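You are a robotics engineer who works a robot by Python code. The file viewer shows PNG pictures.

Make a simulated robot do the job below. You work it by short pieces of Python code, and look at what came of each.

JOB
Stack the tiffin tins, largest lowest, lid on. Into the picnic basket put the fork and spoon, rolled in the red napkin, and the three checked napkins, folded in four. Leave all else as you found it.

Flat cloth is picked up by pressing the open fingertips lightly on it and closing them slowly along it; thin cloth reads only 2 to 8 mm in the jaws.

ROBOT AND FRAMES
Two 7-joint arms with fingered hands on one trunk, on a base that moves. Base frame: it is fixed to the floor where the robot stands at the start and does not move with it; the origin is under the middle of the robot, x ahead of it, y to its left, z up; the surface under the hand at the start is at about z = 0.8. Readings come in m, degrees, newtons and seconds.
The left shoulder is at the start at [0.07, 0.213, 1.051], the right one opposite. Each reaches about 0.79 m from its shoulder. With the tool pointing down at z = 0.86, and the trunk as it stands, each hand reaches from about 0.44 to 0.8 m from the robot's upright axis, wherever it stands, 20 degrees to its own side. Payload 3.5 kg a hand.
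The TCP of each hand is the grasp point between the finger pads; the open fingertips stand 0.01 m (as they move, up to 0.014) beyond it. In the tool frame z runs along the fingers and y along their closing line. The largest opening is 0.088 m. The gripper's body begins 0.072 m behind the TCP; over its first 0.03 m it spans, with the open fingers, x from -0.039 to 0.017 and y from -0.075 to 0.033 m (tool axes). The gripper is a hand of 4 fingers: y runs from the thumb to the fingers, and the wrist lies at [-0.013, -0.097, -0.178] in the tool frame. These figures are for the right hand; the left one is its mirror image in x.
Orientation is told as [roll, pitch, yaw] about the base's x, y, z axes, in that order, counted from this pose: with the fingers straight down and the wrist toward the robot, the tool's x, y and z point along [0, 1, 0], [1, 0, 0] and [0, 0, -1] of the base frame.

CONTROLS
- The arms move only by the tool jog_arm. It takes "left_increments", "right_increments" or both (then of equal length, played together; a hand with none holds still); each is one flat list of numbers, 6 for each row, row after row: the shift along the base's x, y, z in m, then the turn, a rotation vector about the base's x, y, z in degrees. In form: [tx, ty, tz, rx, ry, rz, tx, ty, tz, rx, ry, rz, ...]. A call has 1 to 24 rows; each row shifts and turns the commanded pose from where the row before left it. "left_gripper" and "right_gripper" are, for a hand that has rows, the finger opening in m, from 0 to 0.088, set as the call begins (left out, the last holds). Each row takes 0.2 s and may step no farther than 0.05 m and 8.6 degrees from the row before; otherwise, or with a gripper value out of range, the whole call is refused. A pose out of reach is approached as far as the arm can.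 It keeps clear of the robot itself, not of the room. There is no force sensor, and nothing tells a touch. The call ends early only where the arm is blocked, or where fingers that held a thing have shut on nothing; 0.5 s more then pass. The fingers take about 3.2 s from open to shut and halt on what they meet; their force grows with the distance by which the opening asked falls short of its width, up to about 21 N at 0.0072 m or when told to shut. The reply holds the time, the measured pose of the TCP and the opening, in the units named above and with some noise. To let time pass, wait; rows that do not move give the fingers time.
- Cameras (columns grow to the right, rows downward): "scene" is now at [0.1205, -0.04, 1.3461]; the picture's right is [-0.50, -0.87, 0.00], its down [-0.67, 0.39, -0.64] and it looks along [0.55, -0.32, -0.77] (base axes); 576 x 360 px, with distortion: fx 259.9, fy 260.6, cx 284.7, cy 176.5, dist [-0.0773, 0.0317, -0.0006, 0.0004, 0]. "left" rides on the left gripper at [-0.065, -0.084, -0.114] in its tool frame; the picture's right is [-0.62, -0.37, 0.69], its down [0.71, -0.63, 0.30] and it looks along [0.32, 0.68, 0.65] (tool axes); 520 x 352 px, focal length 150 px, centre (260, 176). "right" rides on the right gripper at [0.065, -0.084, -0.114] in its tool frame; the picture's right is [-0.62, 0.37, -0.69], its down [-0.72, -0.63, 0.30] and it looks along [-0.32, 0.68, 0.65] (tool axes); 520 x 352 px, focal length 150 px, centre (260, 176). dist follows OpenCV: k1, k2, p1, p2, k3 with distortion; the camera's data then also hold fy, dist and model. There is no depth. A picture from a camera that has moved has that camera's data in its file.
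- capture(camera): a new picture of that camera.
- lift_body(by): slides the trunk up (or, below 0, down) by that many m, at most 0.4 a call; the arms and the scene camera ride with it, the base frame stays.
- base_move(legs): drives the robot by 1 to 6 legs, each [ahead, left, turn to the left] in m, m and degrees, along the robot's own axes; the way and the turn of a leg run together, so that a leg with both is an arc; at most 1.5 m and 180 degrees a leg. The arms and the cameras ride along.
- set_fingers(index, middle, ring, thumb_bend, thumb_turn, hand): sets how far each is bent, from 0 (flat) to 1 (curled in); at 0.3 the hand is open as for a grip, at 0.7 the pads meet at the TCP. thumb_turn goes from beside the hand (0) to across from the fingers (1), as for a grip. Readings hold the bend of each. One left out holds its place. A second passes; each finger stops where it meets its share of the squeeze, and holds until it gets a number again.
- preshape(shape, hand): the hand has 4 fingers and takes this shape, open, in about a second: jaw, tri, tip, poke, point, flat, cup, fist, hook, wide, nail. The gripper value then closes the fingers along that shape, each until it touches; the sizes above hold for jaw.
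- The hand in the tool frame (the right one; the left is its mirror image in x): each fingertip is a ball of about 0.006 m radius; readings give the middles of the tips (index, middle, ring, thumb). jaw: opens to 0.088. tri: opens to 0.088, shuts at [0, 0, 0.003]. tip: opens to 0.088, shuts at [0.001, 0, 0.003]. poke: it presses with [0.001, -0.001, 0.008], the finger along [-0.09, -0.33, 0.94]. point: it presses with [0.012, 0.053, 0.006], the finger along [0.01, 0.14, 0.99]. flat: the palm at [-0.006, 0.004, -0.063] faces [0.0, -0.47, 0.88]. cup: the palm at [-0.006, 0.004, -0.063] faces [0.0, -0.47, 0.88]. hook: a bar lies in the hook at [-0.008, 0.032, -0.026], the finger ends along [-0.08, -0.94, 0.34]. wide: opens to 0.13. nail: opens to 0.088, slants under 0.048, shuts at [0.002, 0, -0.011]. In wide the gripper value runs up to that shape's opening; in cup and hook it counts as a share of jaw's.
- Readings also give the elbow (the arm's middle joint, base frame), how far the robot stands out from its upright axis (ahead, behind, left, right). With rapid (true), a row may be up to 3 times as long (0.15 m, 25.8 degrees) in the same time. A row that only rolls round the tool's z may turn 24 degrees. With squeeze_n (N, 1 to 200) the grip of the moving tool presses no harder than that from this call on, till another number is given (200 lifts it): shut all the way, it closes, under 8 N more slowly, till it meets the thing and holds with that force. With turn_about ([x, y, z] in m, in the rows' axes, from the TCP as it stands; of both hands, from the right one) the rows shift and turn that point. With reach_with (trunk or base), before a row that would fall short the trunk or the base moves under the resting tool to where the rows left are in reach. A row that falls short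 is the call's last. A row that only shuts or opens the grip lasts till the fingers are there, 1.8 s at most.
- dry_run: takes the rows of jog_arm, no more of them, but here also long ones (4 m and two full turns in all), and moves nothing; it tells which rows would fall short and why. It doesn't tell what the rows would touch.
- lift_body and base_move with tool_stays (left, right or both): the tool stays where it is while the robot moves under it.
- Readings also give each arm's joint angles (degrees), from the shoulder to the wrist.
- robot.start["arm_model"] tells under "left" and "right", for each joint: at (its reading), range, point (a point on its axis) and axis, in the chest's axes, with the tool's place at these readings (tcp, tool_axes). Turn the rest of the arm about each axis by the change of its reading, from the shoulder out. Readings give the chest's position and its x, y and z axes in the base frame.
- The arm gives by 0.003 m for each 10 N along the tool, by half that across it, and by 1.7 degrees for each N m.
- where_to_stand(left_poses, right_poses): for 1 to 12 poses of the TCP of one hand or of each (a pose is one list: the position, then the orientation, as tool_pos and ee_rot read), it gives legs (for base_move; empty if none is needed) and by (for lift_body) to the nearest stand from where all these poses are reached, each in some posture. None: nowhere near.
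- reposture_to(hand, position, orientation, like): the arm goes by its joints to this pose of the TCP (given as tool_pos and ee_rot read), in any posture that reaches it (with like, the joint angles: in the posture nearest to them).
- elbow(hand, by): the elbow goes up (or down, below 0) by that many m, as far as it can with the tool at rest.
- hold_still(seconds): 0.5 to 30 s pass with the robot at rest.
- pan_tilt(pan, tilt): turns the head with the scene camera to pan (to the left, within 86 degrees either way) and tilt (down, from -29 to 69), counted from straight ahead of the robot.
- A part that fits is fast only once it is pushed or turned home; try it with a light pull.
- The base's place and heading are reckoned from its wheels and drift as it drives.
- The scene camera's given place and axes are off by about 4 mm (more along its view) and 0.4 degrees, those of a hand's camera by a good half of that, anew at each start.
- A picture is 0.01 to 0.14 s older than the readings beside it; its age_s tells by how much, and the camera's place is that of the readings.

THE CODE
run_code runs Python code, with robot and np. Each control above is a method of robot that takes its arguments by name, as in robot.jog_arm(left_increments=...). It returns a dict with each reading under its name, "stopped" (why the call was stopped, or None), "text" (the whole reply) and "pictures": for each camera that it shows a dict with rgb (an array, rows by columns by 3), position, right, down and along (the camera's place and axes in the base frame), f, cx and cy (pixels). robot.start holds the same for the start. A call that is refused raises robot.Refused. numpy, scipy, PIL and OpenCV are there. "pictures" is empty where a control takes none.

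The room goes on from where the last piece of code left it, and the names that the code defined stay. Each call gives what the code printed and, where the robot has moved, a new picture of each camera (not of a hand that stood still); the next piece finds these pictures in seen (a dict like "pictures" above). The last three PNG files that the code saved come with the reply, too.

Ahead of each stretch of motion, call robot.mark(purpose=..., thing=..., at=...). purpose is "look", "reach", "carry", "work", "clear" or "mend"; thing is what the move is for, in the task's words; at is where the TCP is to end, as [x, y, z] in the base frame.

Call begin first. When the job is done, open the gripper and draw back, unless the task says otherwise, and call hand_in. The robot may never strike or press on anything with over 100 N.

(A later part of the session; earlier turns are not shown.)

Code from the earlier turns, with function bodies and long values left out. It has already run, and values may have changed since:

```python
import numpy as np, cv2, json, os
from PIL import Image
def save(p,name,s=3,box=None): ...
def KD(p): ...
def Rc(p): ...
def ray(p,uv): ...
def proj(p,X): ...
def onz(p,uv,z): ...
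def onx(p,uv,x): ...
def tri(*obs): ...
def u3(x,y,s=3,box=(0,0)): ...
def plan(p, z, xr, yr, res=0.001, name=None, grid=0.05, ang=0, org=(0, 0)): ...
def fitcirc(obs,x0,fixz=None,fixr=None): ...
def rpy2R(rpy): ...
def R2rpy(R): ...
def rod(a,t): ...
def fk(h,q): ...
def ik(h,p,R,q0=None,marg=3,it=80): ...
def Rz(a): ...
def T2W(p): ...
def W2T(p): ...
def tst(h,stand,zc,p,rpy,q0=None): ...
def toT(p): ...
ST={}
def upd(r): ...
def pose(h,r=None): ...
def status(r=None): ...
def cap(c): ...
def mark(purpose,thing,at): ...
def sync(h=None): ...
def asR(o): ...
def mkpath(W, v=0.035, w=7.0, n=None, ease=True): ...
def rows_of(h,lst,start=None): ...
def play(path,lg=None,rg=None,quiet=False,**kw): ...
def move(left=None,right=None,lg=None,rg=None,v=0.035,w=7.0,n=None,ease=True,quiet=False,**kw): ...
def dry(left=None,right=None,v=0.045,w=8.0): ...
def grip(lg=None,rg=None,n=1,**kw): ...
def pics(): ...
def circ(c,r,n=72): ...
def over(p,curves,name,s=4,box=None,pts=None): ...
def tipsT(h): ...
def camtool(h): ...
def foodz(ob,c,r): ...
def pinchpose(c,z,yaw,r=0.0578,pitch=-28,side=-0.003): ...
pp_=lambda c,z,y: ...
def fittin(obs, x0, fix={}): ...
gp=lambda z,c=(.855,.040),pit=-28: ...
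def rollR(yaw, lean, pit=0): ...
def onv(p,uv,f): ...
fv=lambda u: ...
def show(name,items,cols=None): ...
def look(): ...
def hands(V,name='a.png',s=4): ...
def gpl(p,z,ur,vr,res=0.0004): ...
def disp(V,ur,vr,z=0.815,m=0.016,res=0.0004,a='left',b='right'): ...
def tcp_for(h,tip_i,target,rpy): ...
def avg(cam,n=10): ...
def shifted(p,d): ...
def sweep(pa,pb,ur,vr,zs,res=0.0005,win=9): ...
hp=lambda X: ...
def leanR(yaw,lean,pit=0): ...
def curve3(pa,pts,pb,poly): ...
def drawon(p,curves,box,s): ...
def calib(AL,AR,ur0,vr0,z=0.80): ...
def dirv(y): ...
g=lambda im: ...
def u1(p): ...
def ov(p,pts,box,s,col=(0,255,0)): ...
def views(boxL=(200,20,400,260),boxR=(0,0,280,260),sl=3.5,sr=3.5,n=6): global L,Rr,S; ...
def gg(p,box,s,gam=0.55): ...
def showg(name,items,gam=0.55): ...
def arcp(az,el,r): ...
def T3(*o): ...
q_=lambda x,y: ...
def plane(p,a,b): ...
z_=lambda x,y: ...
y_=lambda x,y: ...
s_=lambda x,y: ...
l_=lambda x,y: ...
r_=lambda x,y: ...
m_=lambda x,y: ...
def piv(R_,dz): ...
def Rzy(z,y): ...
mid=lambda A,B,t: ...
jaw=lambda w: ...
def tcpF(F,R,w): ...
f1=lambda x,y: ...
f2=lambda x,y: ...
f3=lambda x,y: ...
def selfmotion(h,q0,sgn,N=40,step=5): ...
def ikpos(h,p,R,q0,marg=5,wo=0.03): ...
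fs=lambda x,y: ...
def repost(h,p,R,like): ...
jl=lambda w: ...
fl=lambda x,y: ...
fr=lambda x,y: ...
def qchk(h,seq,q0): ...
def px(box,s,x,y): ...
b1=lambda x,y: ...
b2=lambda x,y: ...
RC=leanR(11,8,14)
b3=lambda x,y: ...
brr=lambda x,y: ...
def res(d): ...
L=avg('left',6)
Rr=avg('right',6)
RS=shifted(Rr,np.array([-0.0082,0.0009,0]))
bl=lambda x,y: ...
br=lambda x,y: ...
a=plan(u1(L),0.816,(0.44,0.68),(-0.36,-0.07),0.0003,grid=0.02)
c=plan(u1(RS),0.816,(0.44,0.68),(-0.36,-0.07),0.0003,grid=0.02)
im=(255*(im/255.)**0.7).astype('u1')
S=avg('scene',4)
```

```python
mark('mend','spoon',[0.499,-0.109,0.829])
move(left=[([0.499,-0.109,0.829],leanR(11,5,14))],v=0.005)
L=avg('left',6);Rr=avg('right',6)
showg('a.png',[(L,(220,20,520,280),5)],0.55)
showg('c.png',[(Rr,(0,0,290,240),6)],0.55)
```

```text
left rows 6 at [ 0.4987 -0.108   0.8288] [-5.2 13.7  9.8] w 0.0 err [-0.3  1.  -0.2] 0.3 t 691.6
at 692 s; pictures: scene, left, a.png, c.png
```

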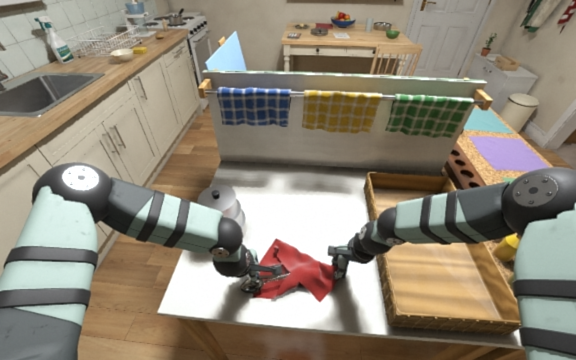

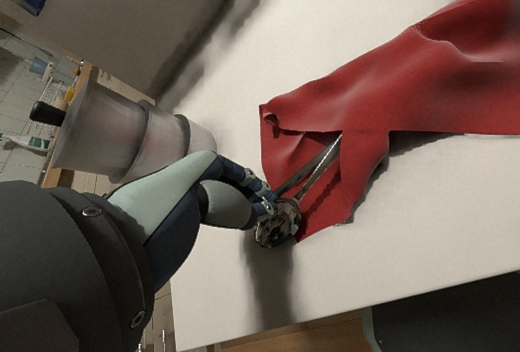

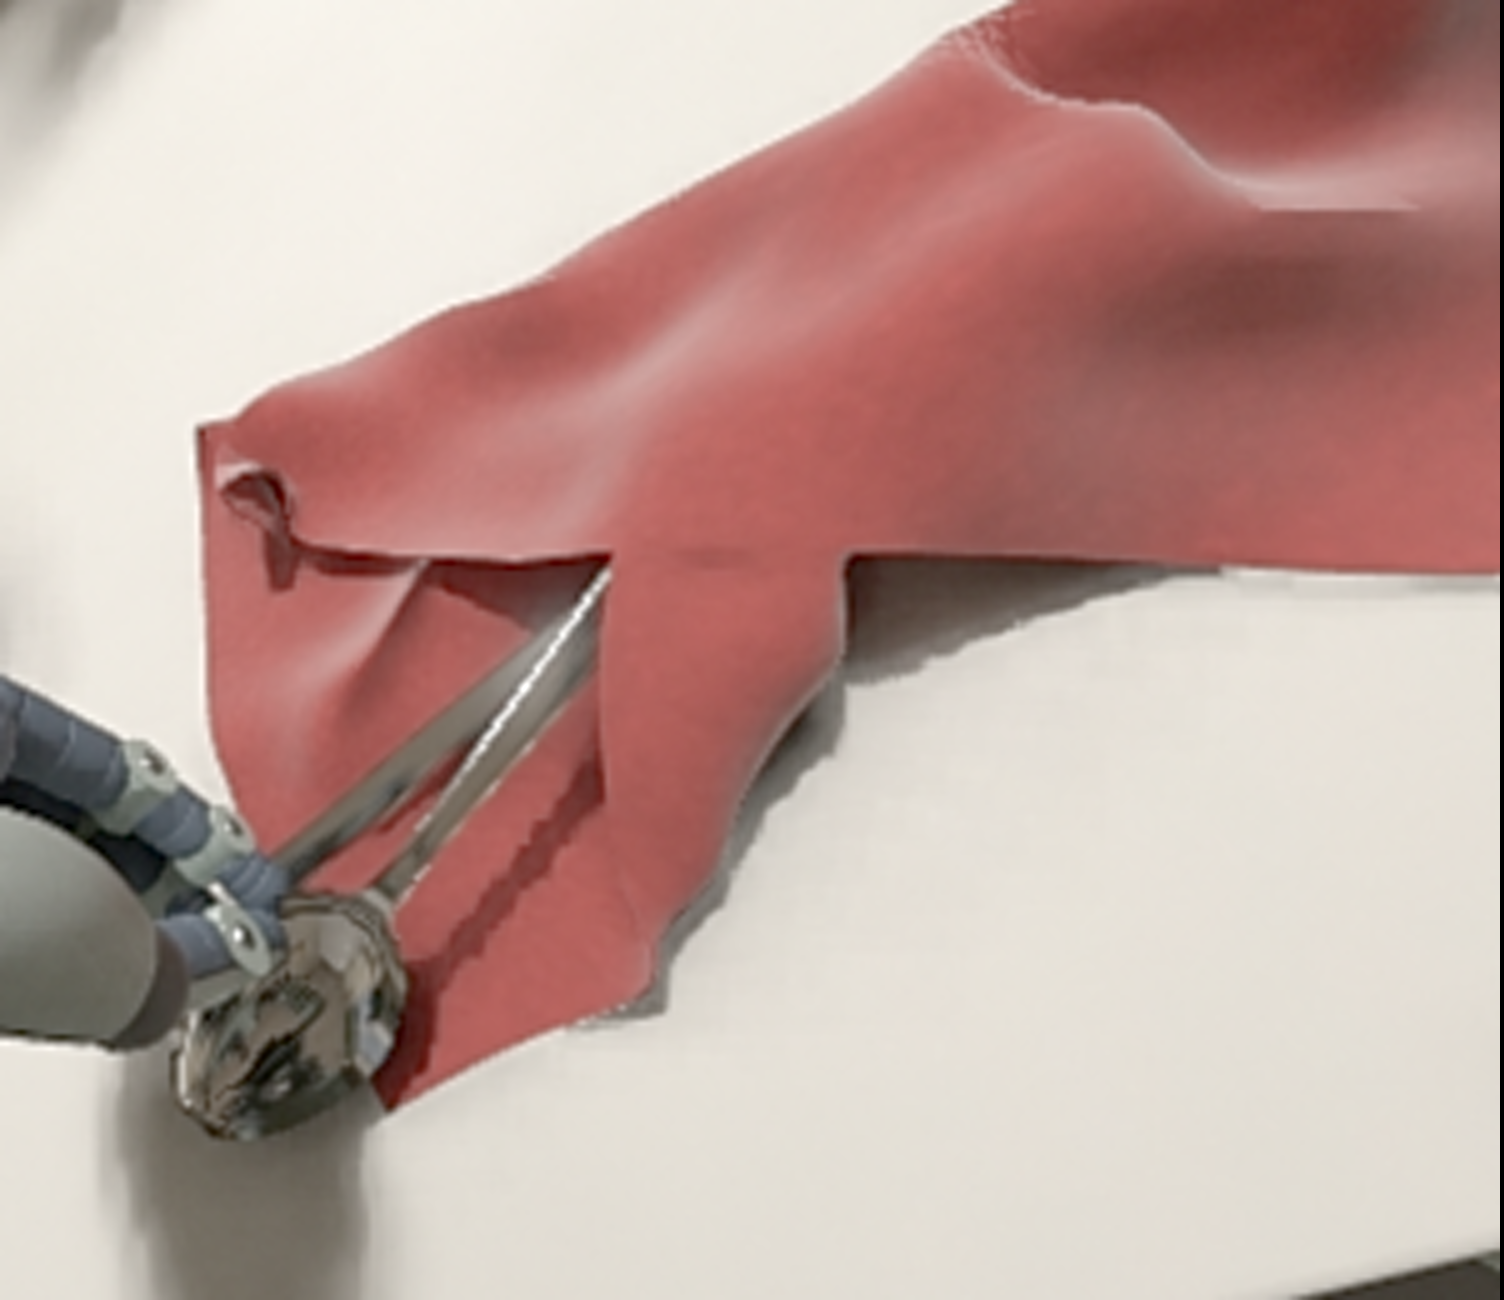

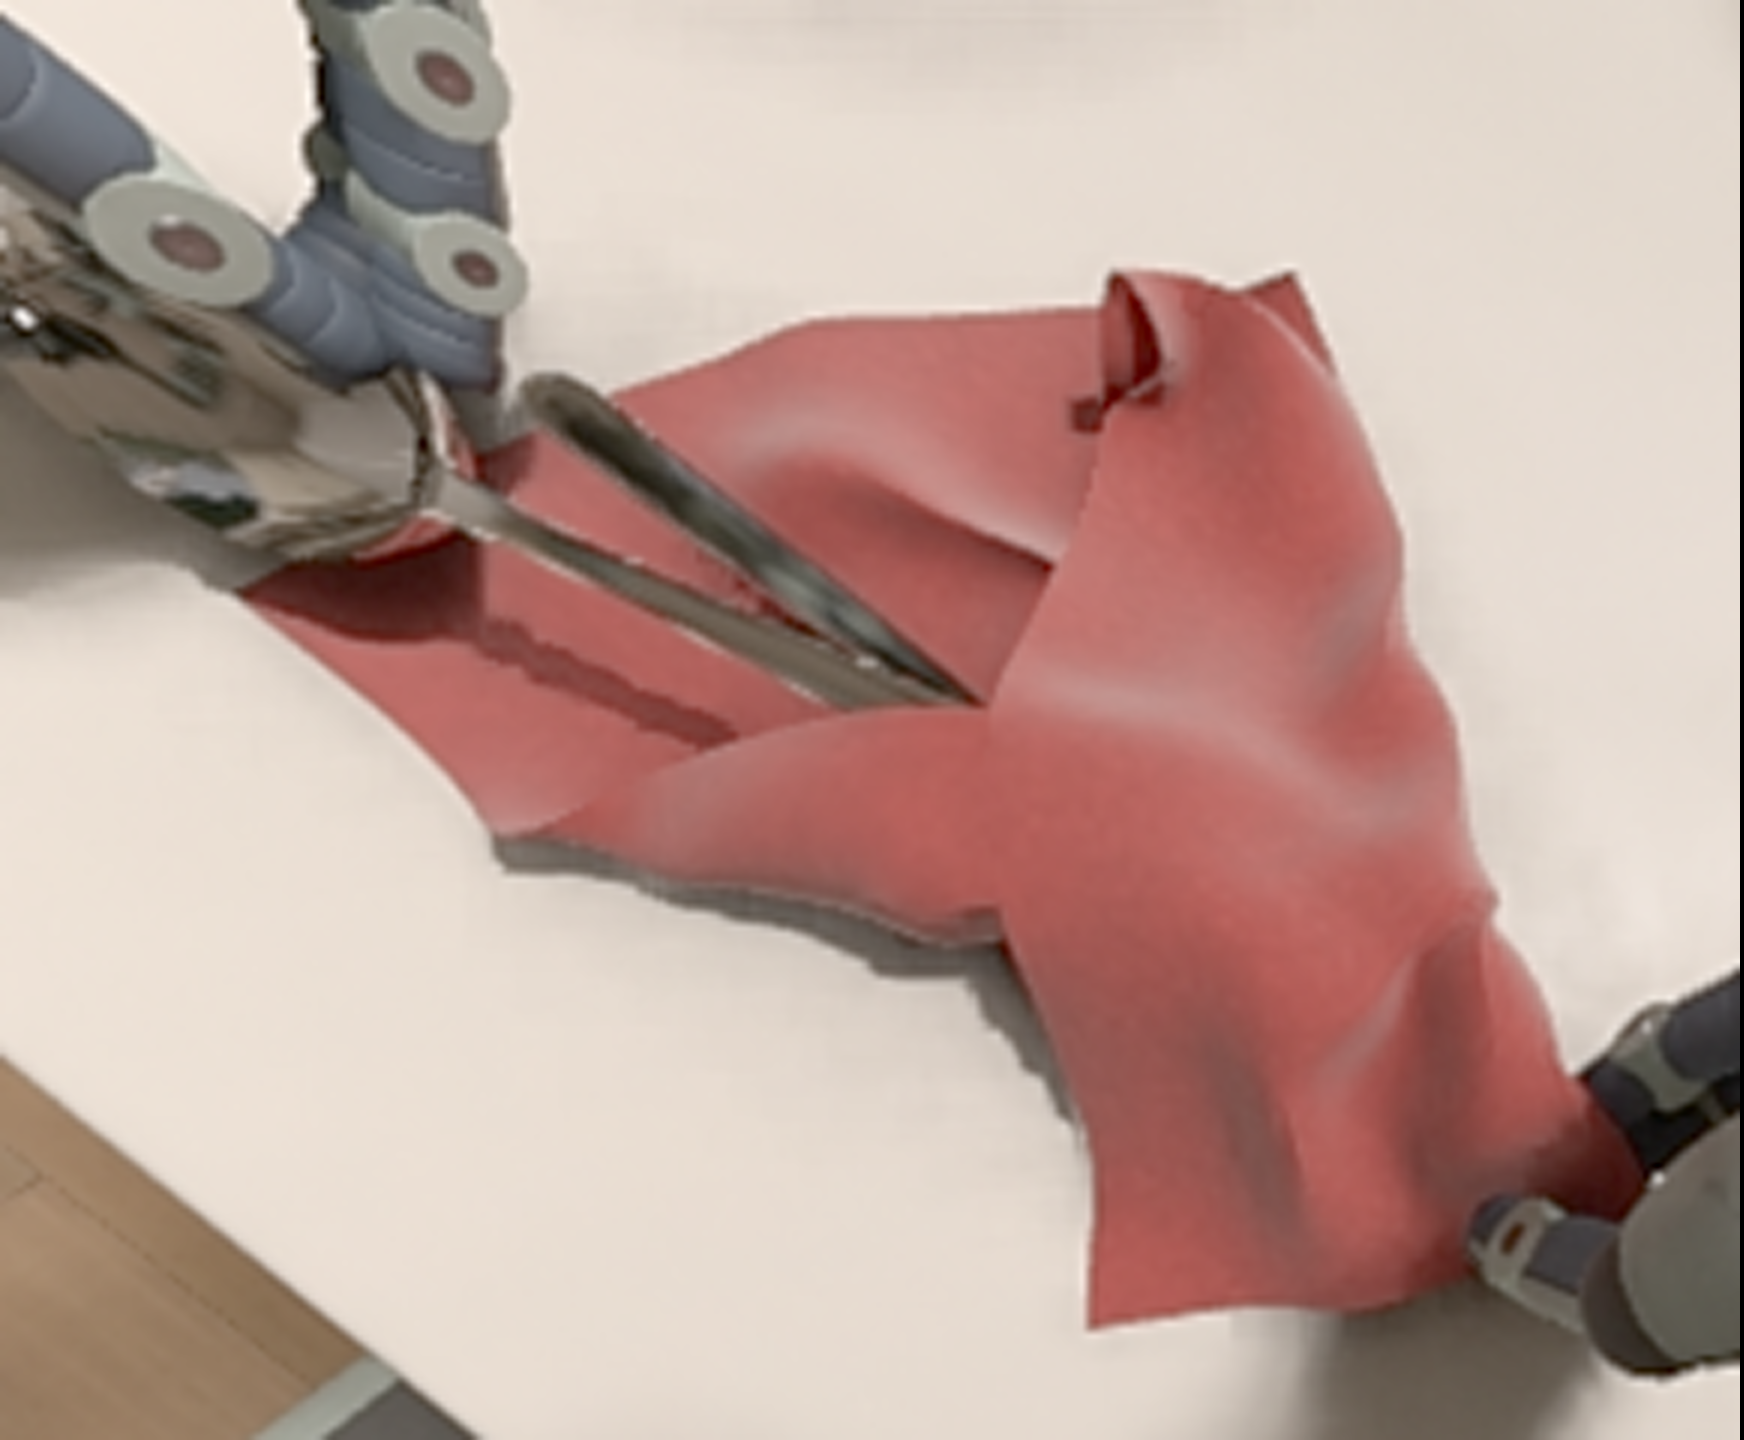

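```python
pr=np.array([0.5029,-0.129,0.8224])
SP={k:RC.T@(np.array(x)-pr) for k,x in dict(neck=[0.4912,-0.1565,0.8228],btip=[0.479,-0.098,0.816],bowl=[0.485,-0.127,0.812],tip=[0.521,-0.280,0.838]).items()}
def spose(R,tipxy,z):
    p=np.array([tipxy[0],tipxy[1],0])-R@SP['tip'];p[2]=z;return p
seq=[]
for R,txy,z in [(leanR(0,2,14),(0.518,-0.264),0.832),(leanR(-10,1,14),(0.519,-0.276),0.831),(leanR(-14,1,14),(0.520,-0.288),0.827)]:
    p=spose(R,txy,z);seq.append((p,R));print(np.round(p,4),{k:np.round(p+R@x,3) for k,x in SP.items()})
qchk('left',seq,ST['left_joint angles'])
mark('mend','spoon',seq[-1][0])
move(left=seq,v=0.009,w=3)
L=avg('left',6);Rr=avg('right',6)
showg('a.png',[(L,(220,0,520,280),5)],0.55)
showg('c.png',[(Rr,(0,0,290,240),6)],0.55)
```

```text
[ 0.529  -0.1115  0.832 ] {'neck': array([ 0.512, -0.136,  0.83 ]), 'btip': array([ 0.511, -0.076,  0.829]), 'bowl': array([ 0.512, -0.105,  0.822]), 'tip': array([ 0.518, -0.264,  0.832])}
[ 0.5563 -0.1278  0.831 ] {'neck': array([ 0.536, -0.149,  0.828]), 'btip': array([ 0.545, -0.09 ,  0.829]), 'bowl': array([ 0.541, -0.118,  0.821]), 'tip': array([ 0.519, -0.276,  0.828])}
[ 0.5676 -0.1428  0.827 ] {'neck': array([ 0.545, -0.163,  0.824]), 'btip': array([ 0.559, -0.104,  0.825]), 'bowl': array([ 0.553, -0.132,  0.817]), 'tip': array([ 0.52 , -0.288,  0.824])}
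[106.  22.  48. 106.  46.  16. -10.] 0.0 [0.4  0.08 1.23]
[105.  19.  48.  98.  41.  11. -23.] 0.0001 [0.4  0.06 1.23]
[104.  16.  48.  93.  40.   8. -28.] 0.0 [0.41 0.05 1.22]
left rows 11 at [ 0.5677 -0.1412  0.8267] [ -1.1  14.  -14.2] w 0.0 err [ 0.1  1.5 -0.3] 0.1 t 694.1
at 694 s; pictures: scene, left, a.png, c.png
```

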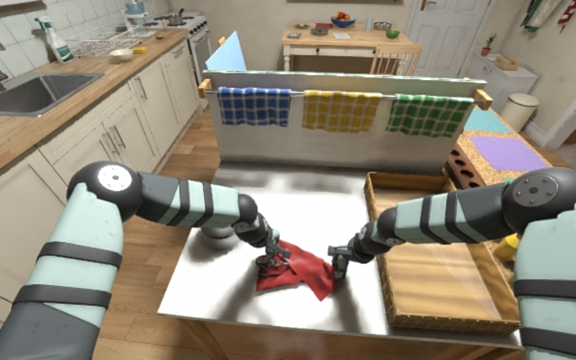

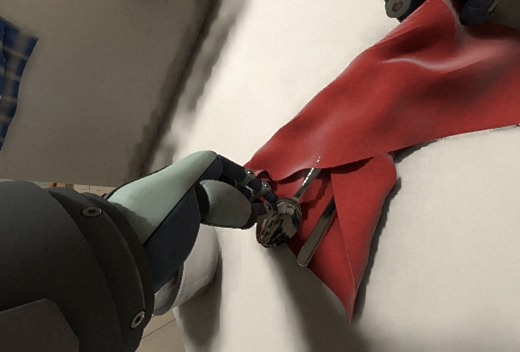

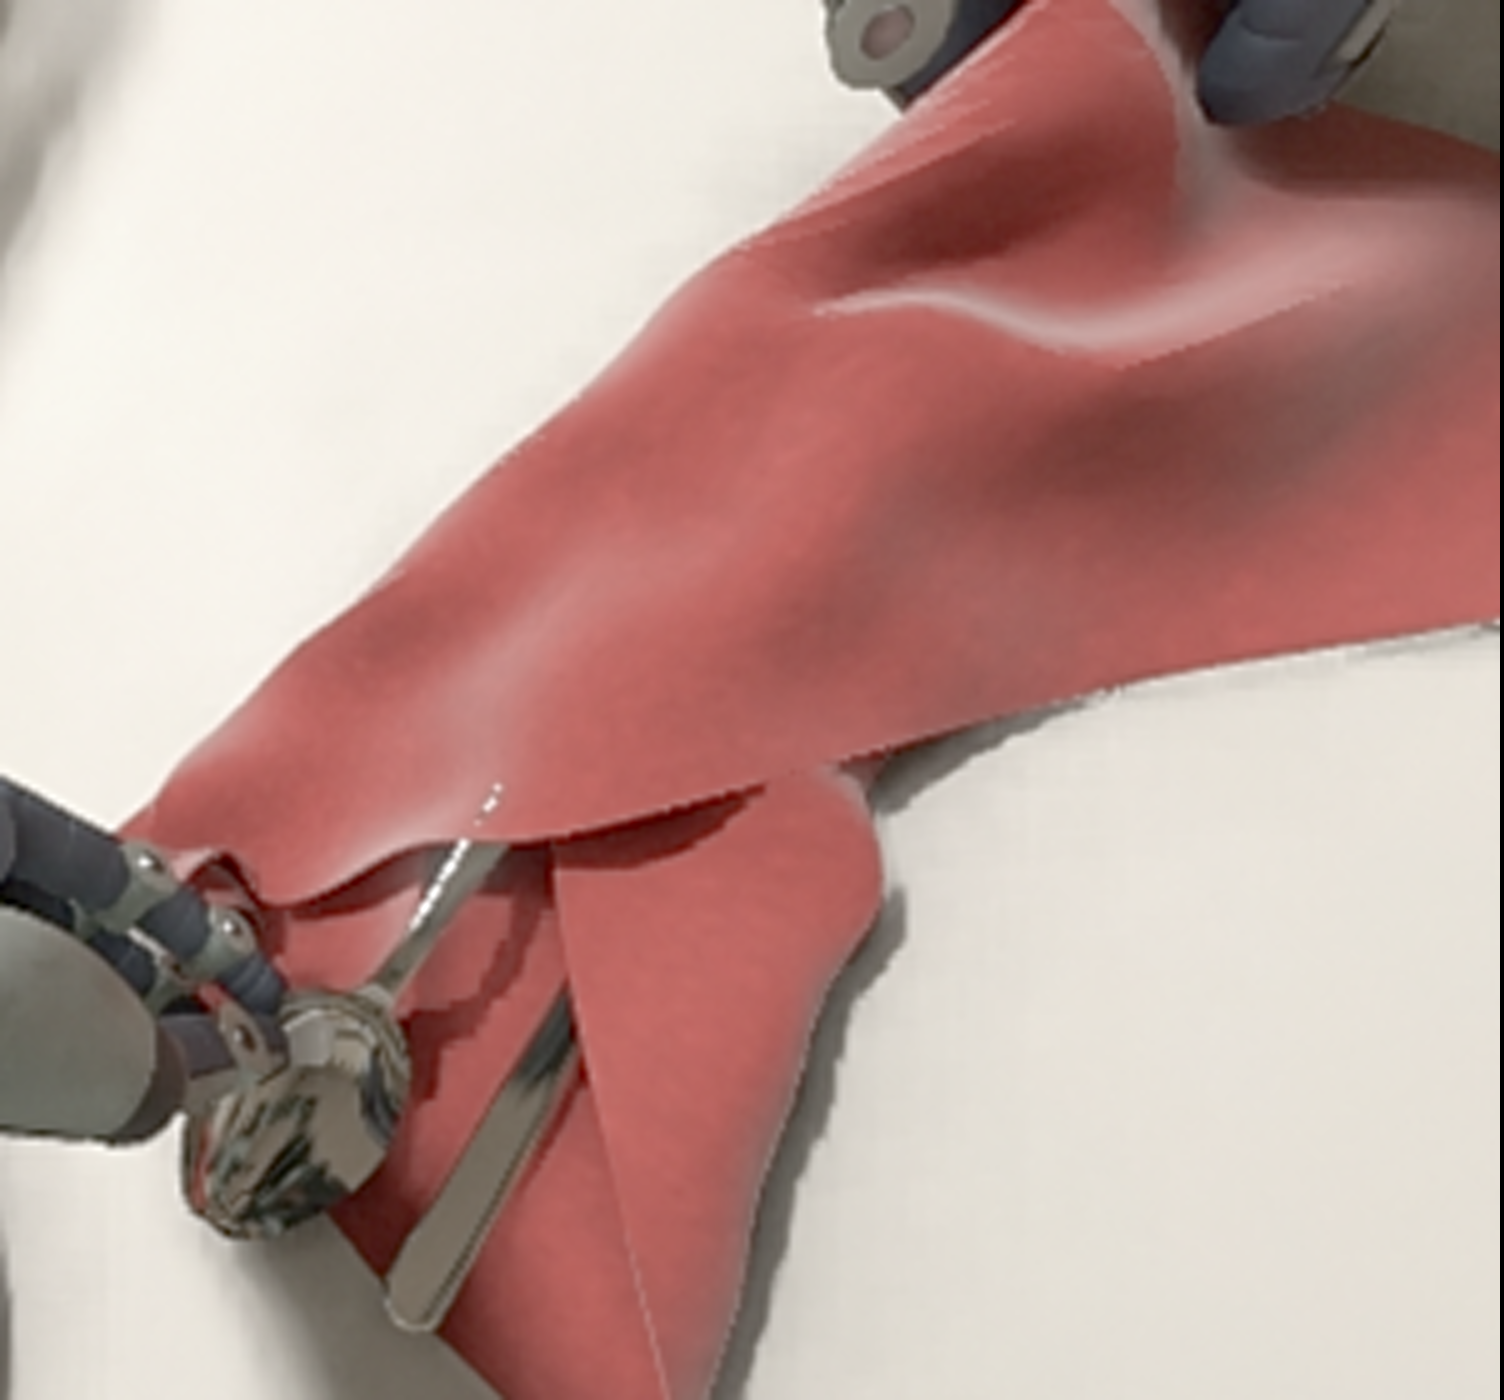

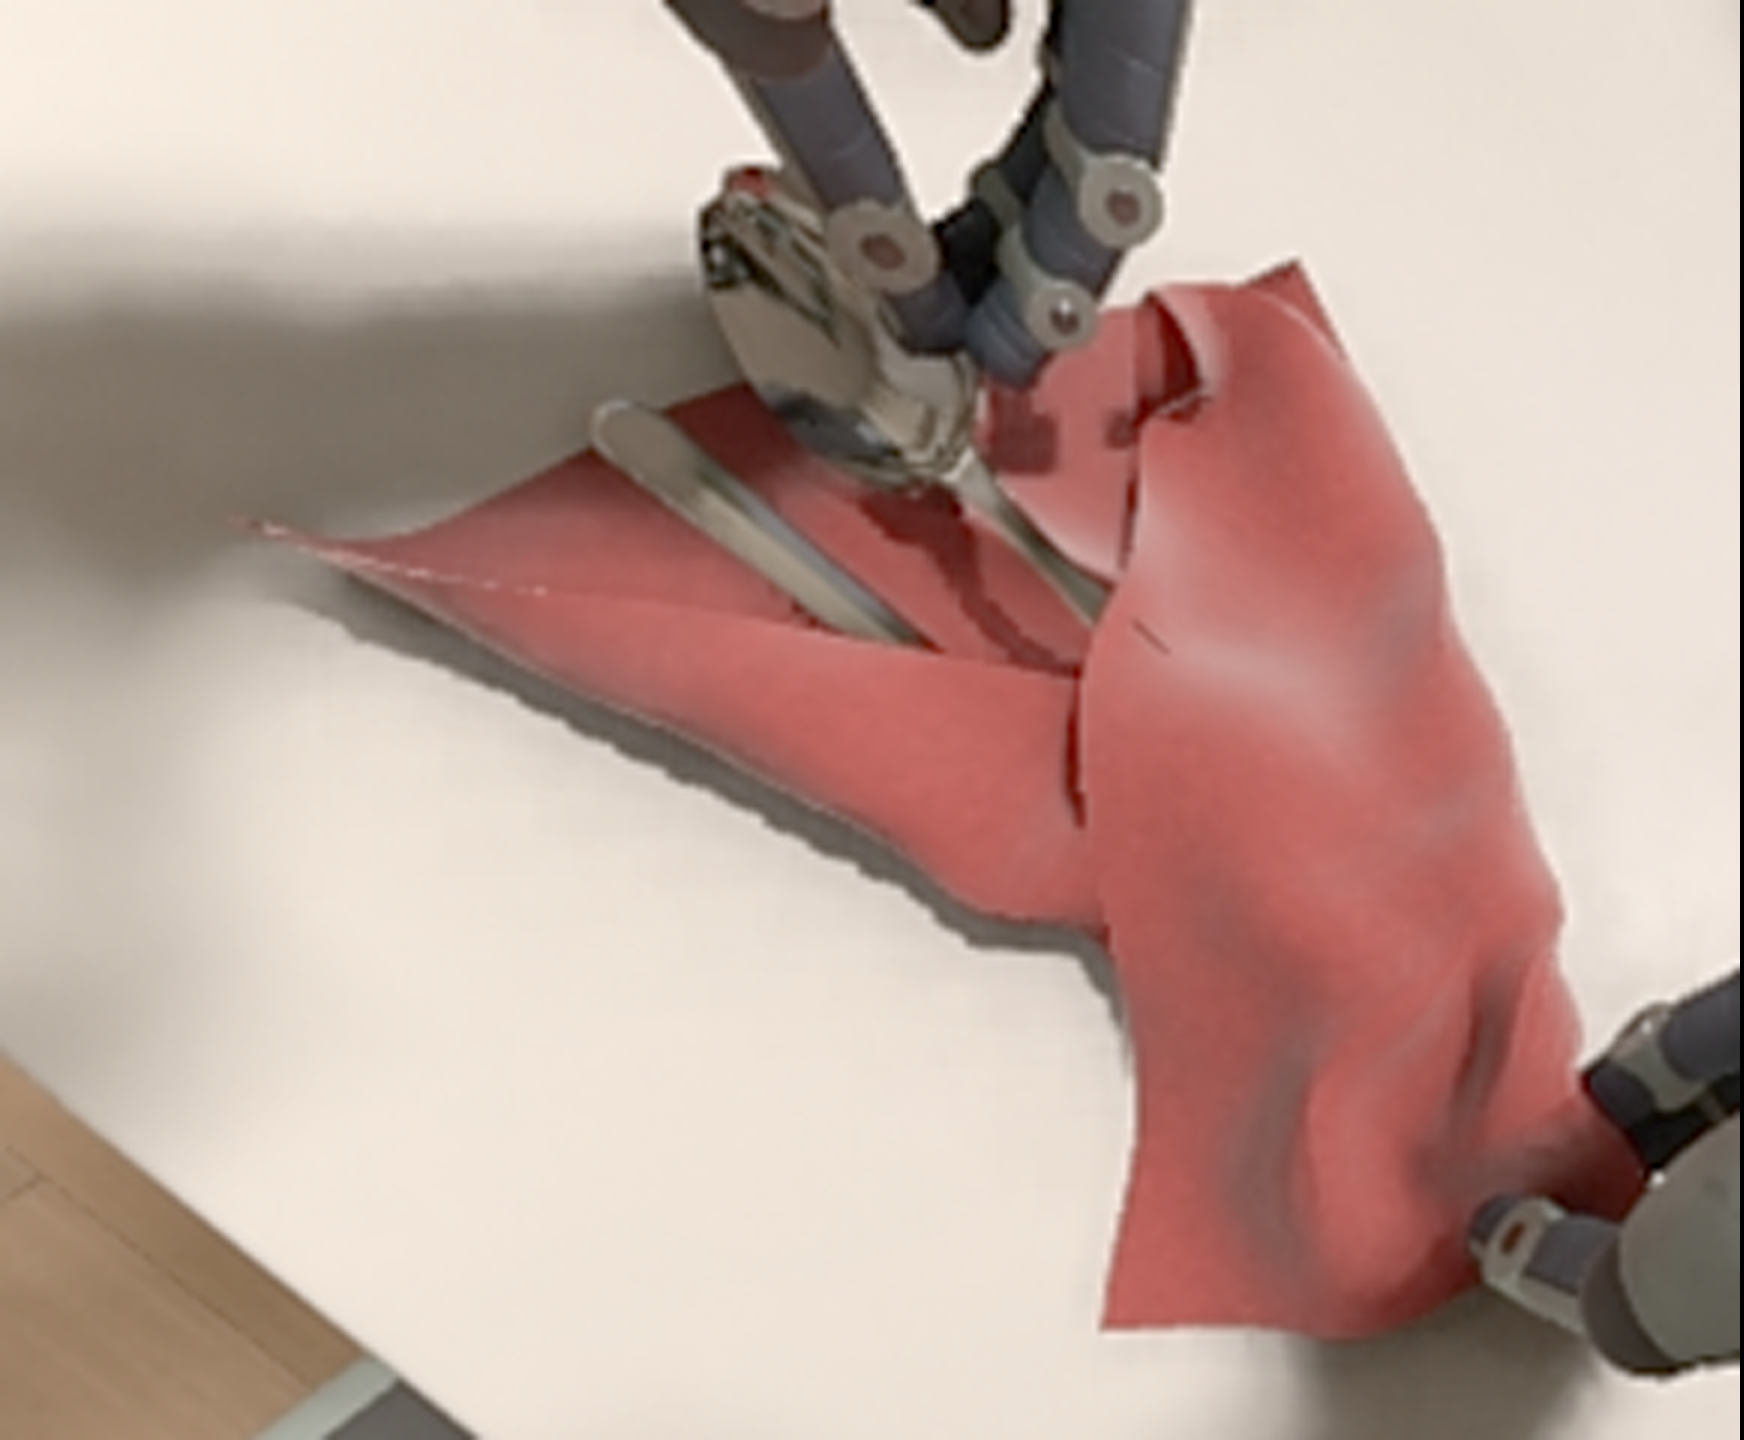

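```python
def PL(z=0.812,ur=(0.44,0.68),vr=(-0.36,-0.07),res=0.0003,name='b.png',cams=None,gam=0.7):
    ims=[plan(u1(p),z,ur,vr,res,grid=0.02) for p in (cams or [L,shifted(Rr,np.array([-0.0082,0.0009,0]))])]
    im=np.hstack(ims);im=(255*(im/255.)**gam).astype('u1');Image.fromarray(im).save(name)
PL()
S=avg('scene',4);showg('a.png',[(S,(220,210,370,320),8)],0.8)
showg('c.png',[(L,None,3)],0.6)
```

```text
at 694 s; pictures: b.png, a.png, c.png
```

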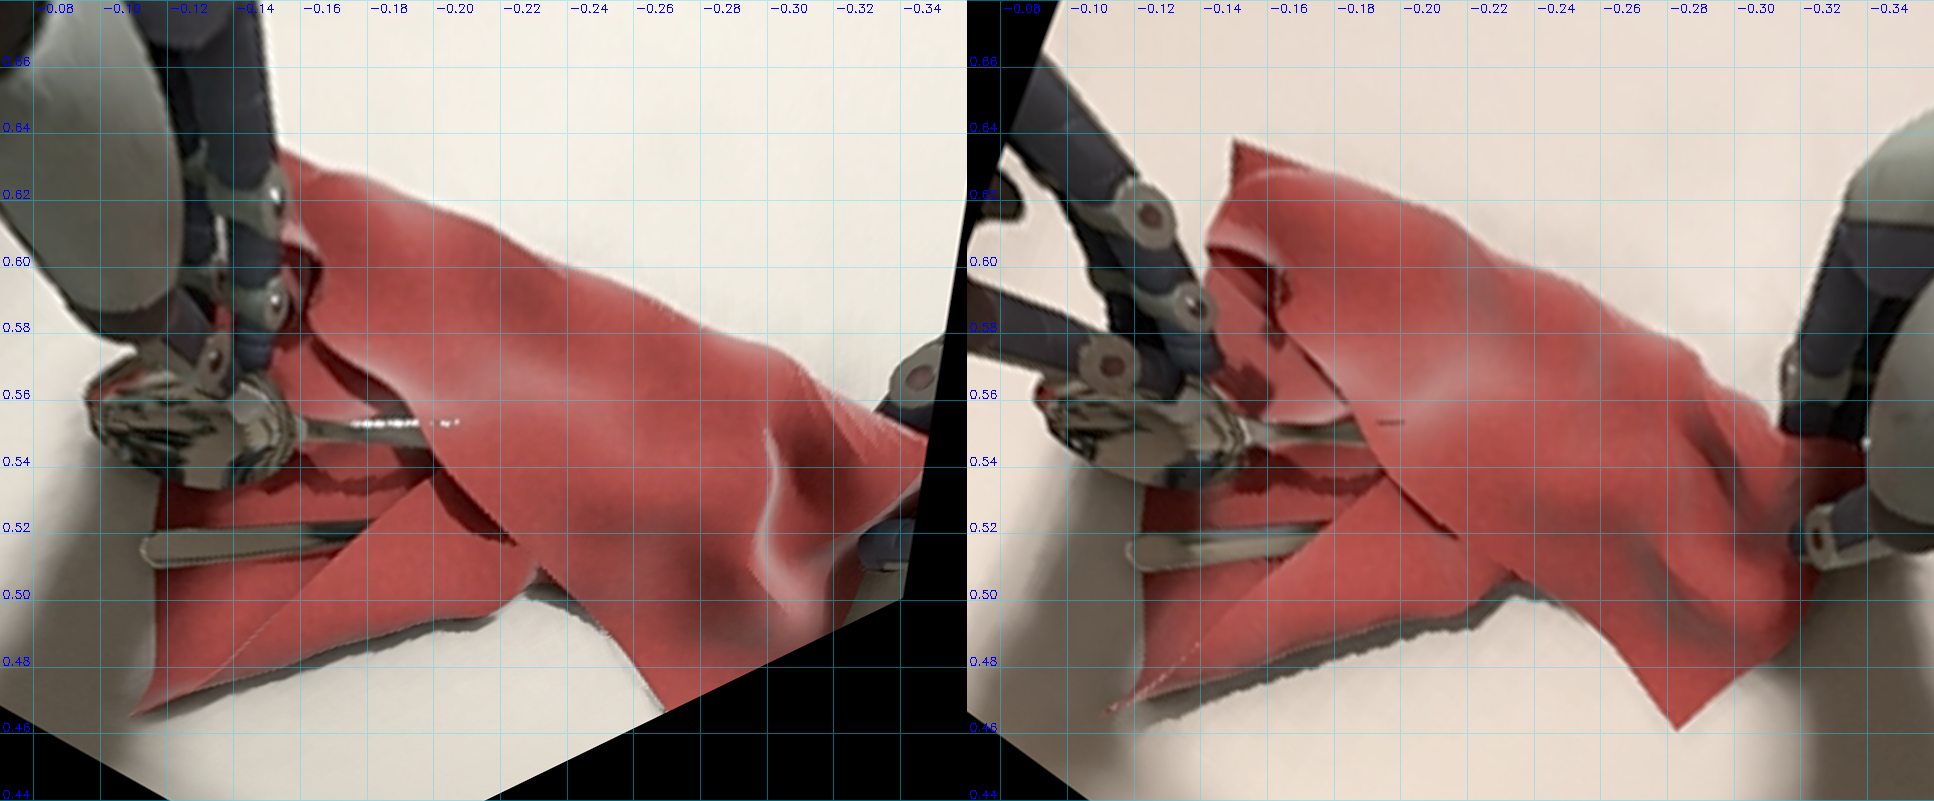

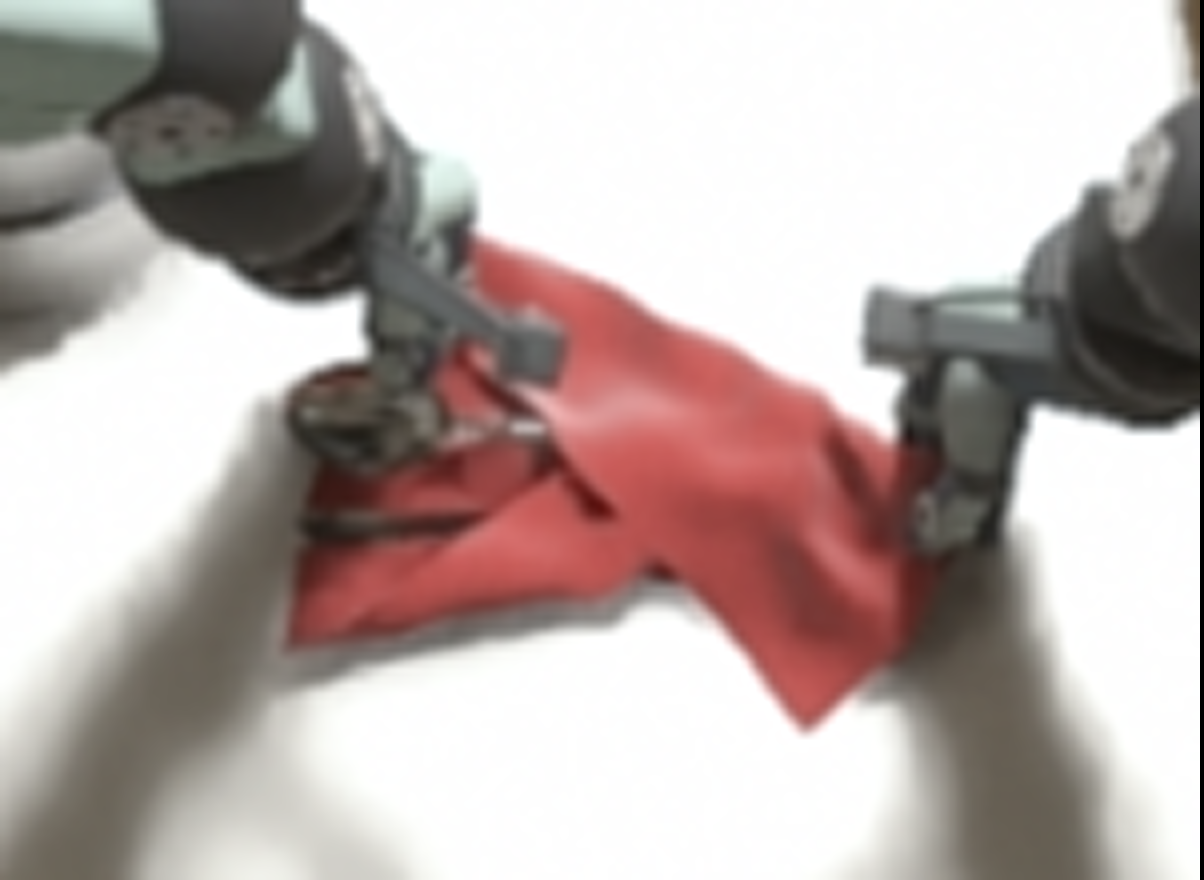

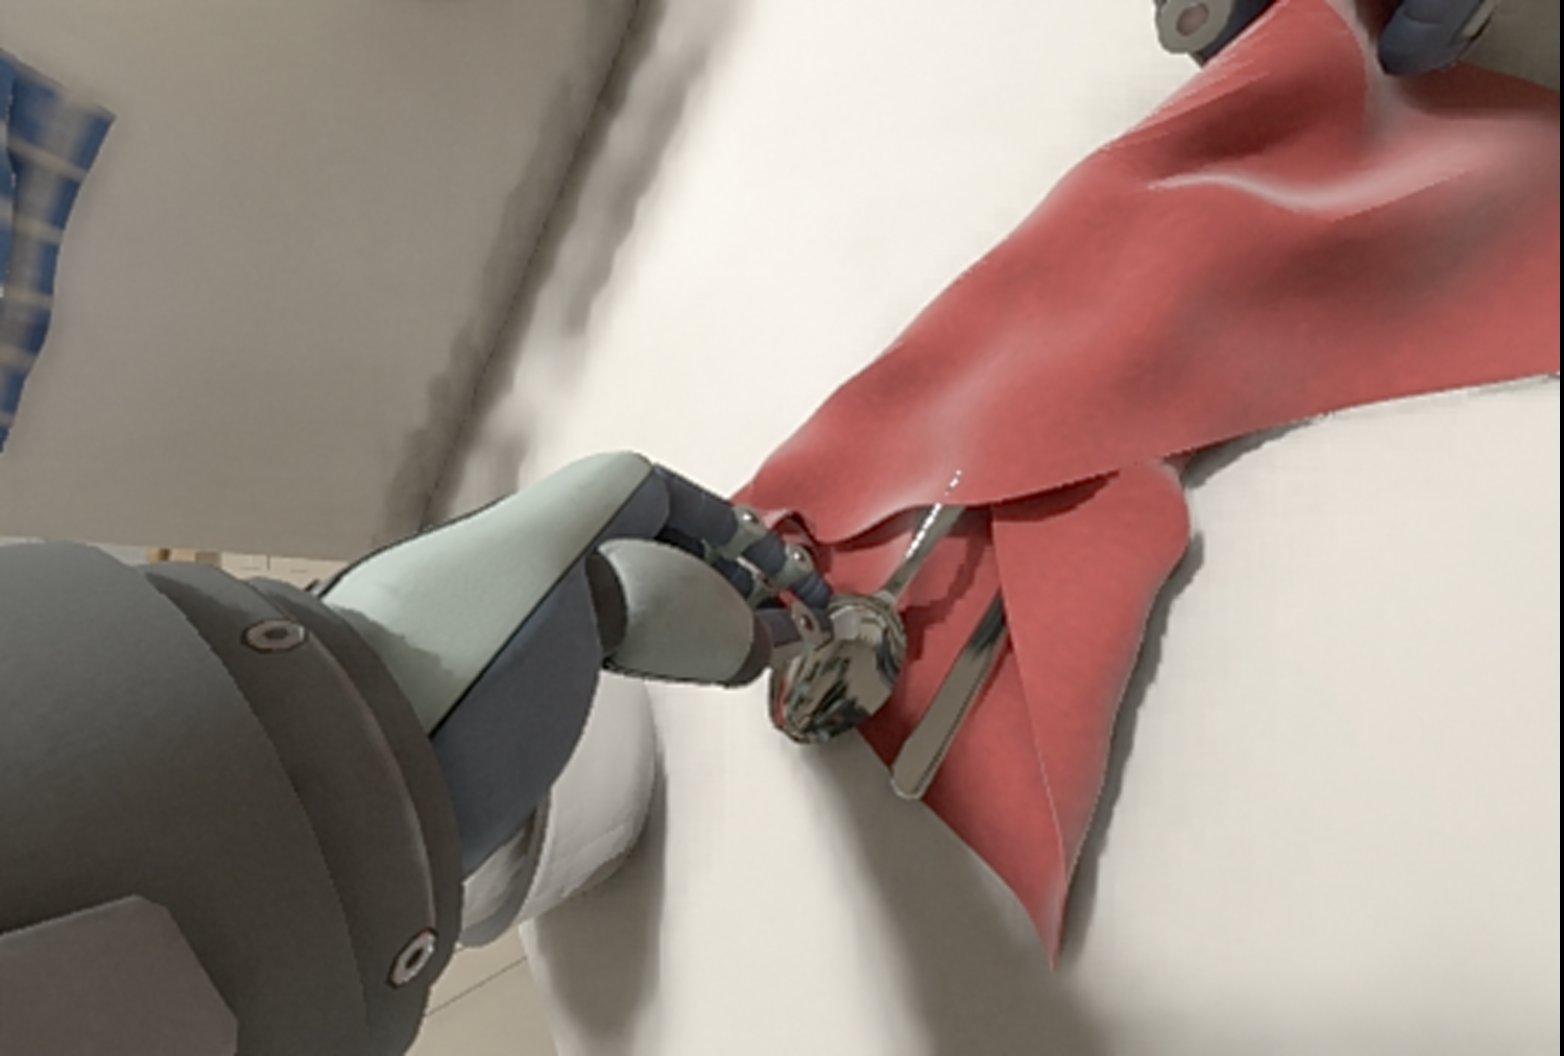

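```python
mark('mend','spoon',[0.568,-0.160,0.825])
move(left=[([0.569,-0.143,0.826],leanR(-18,-3,14)),([0.567,-0.158,0.8255],leanR(-20,-3,14))],v=0.004,w=2)
L=avg('left',6);Rr=avg('right',6)
PL()
showg('c.png',[(Rr,(0,0,290,240),6)],0.55)
```

```text
left rows 8 at [ 0.5671 -0.1567  0.8251] [  3.   14.1 -19.4] w 0.0 err [ 0.1  1.3 -0.4] 0.2 t 696.2
at 696 s; pictures: scene, left, b.png, c.png
```

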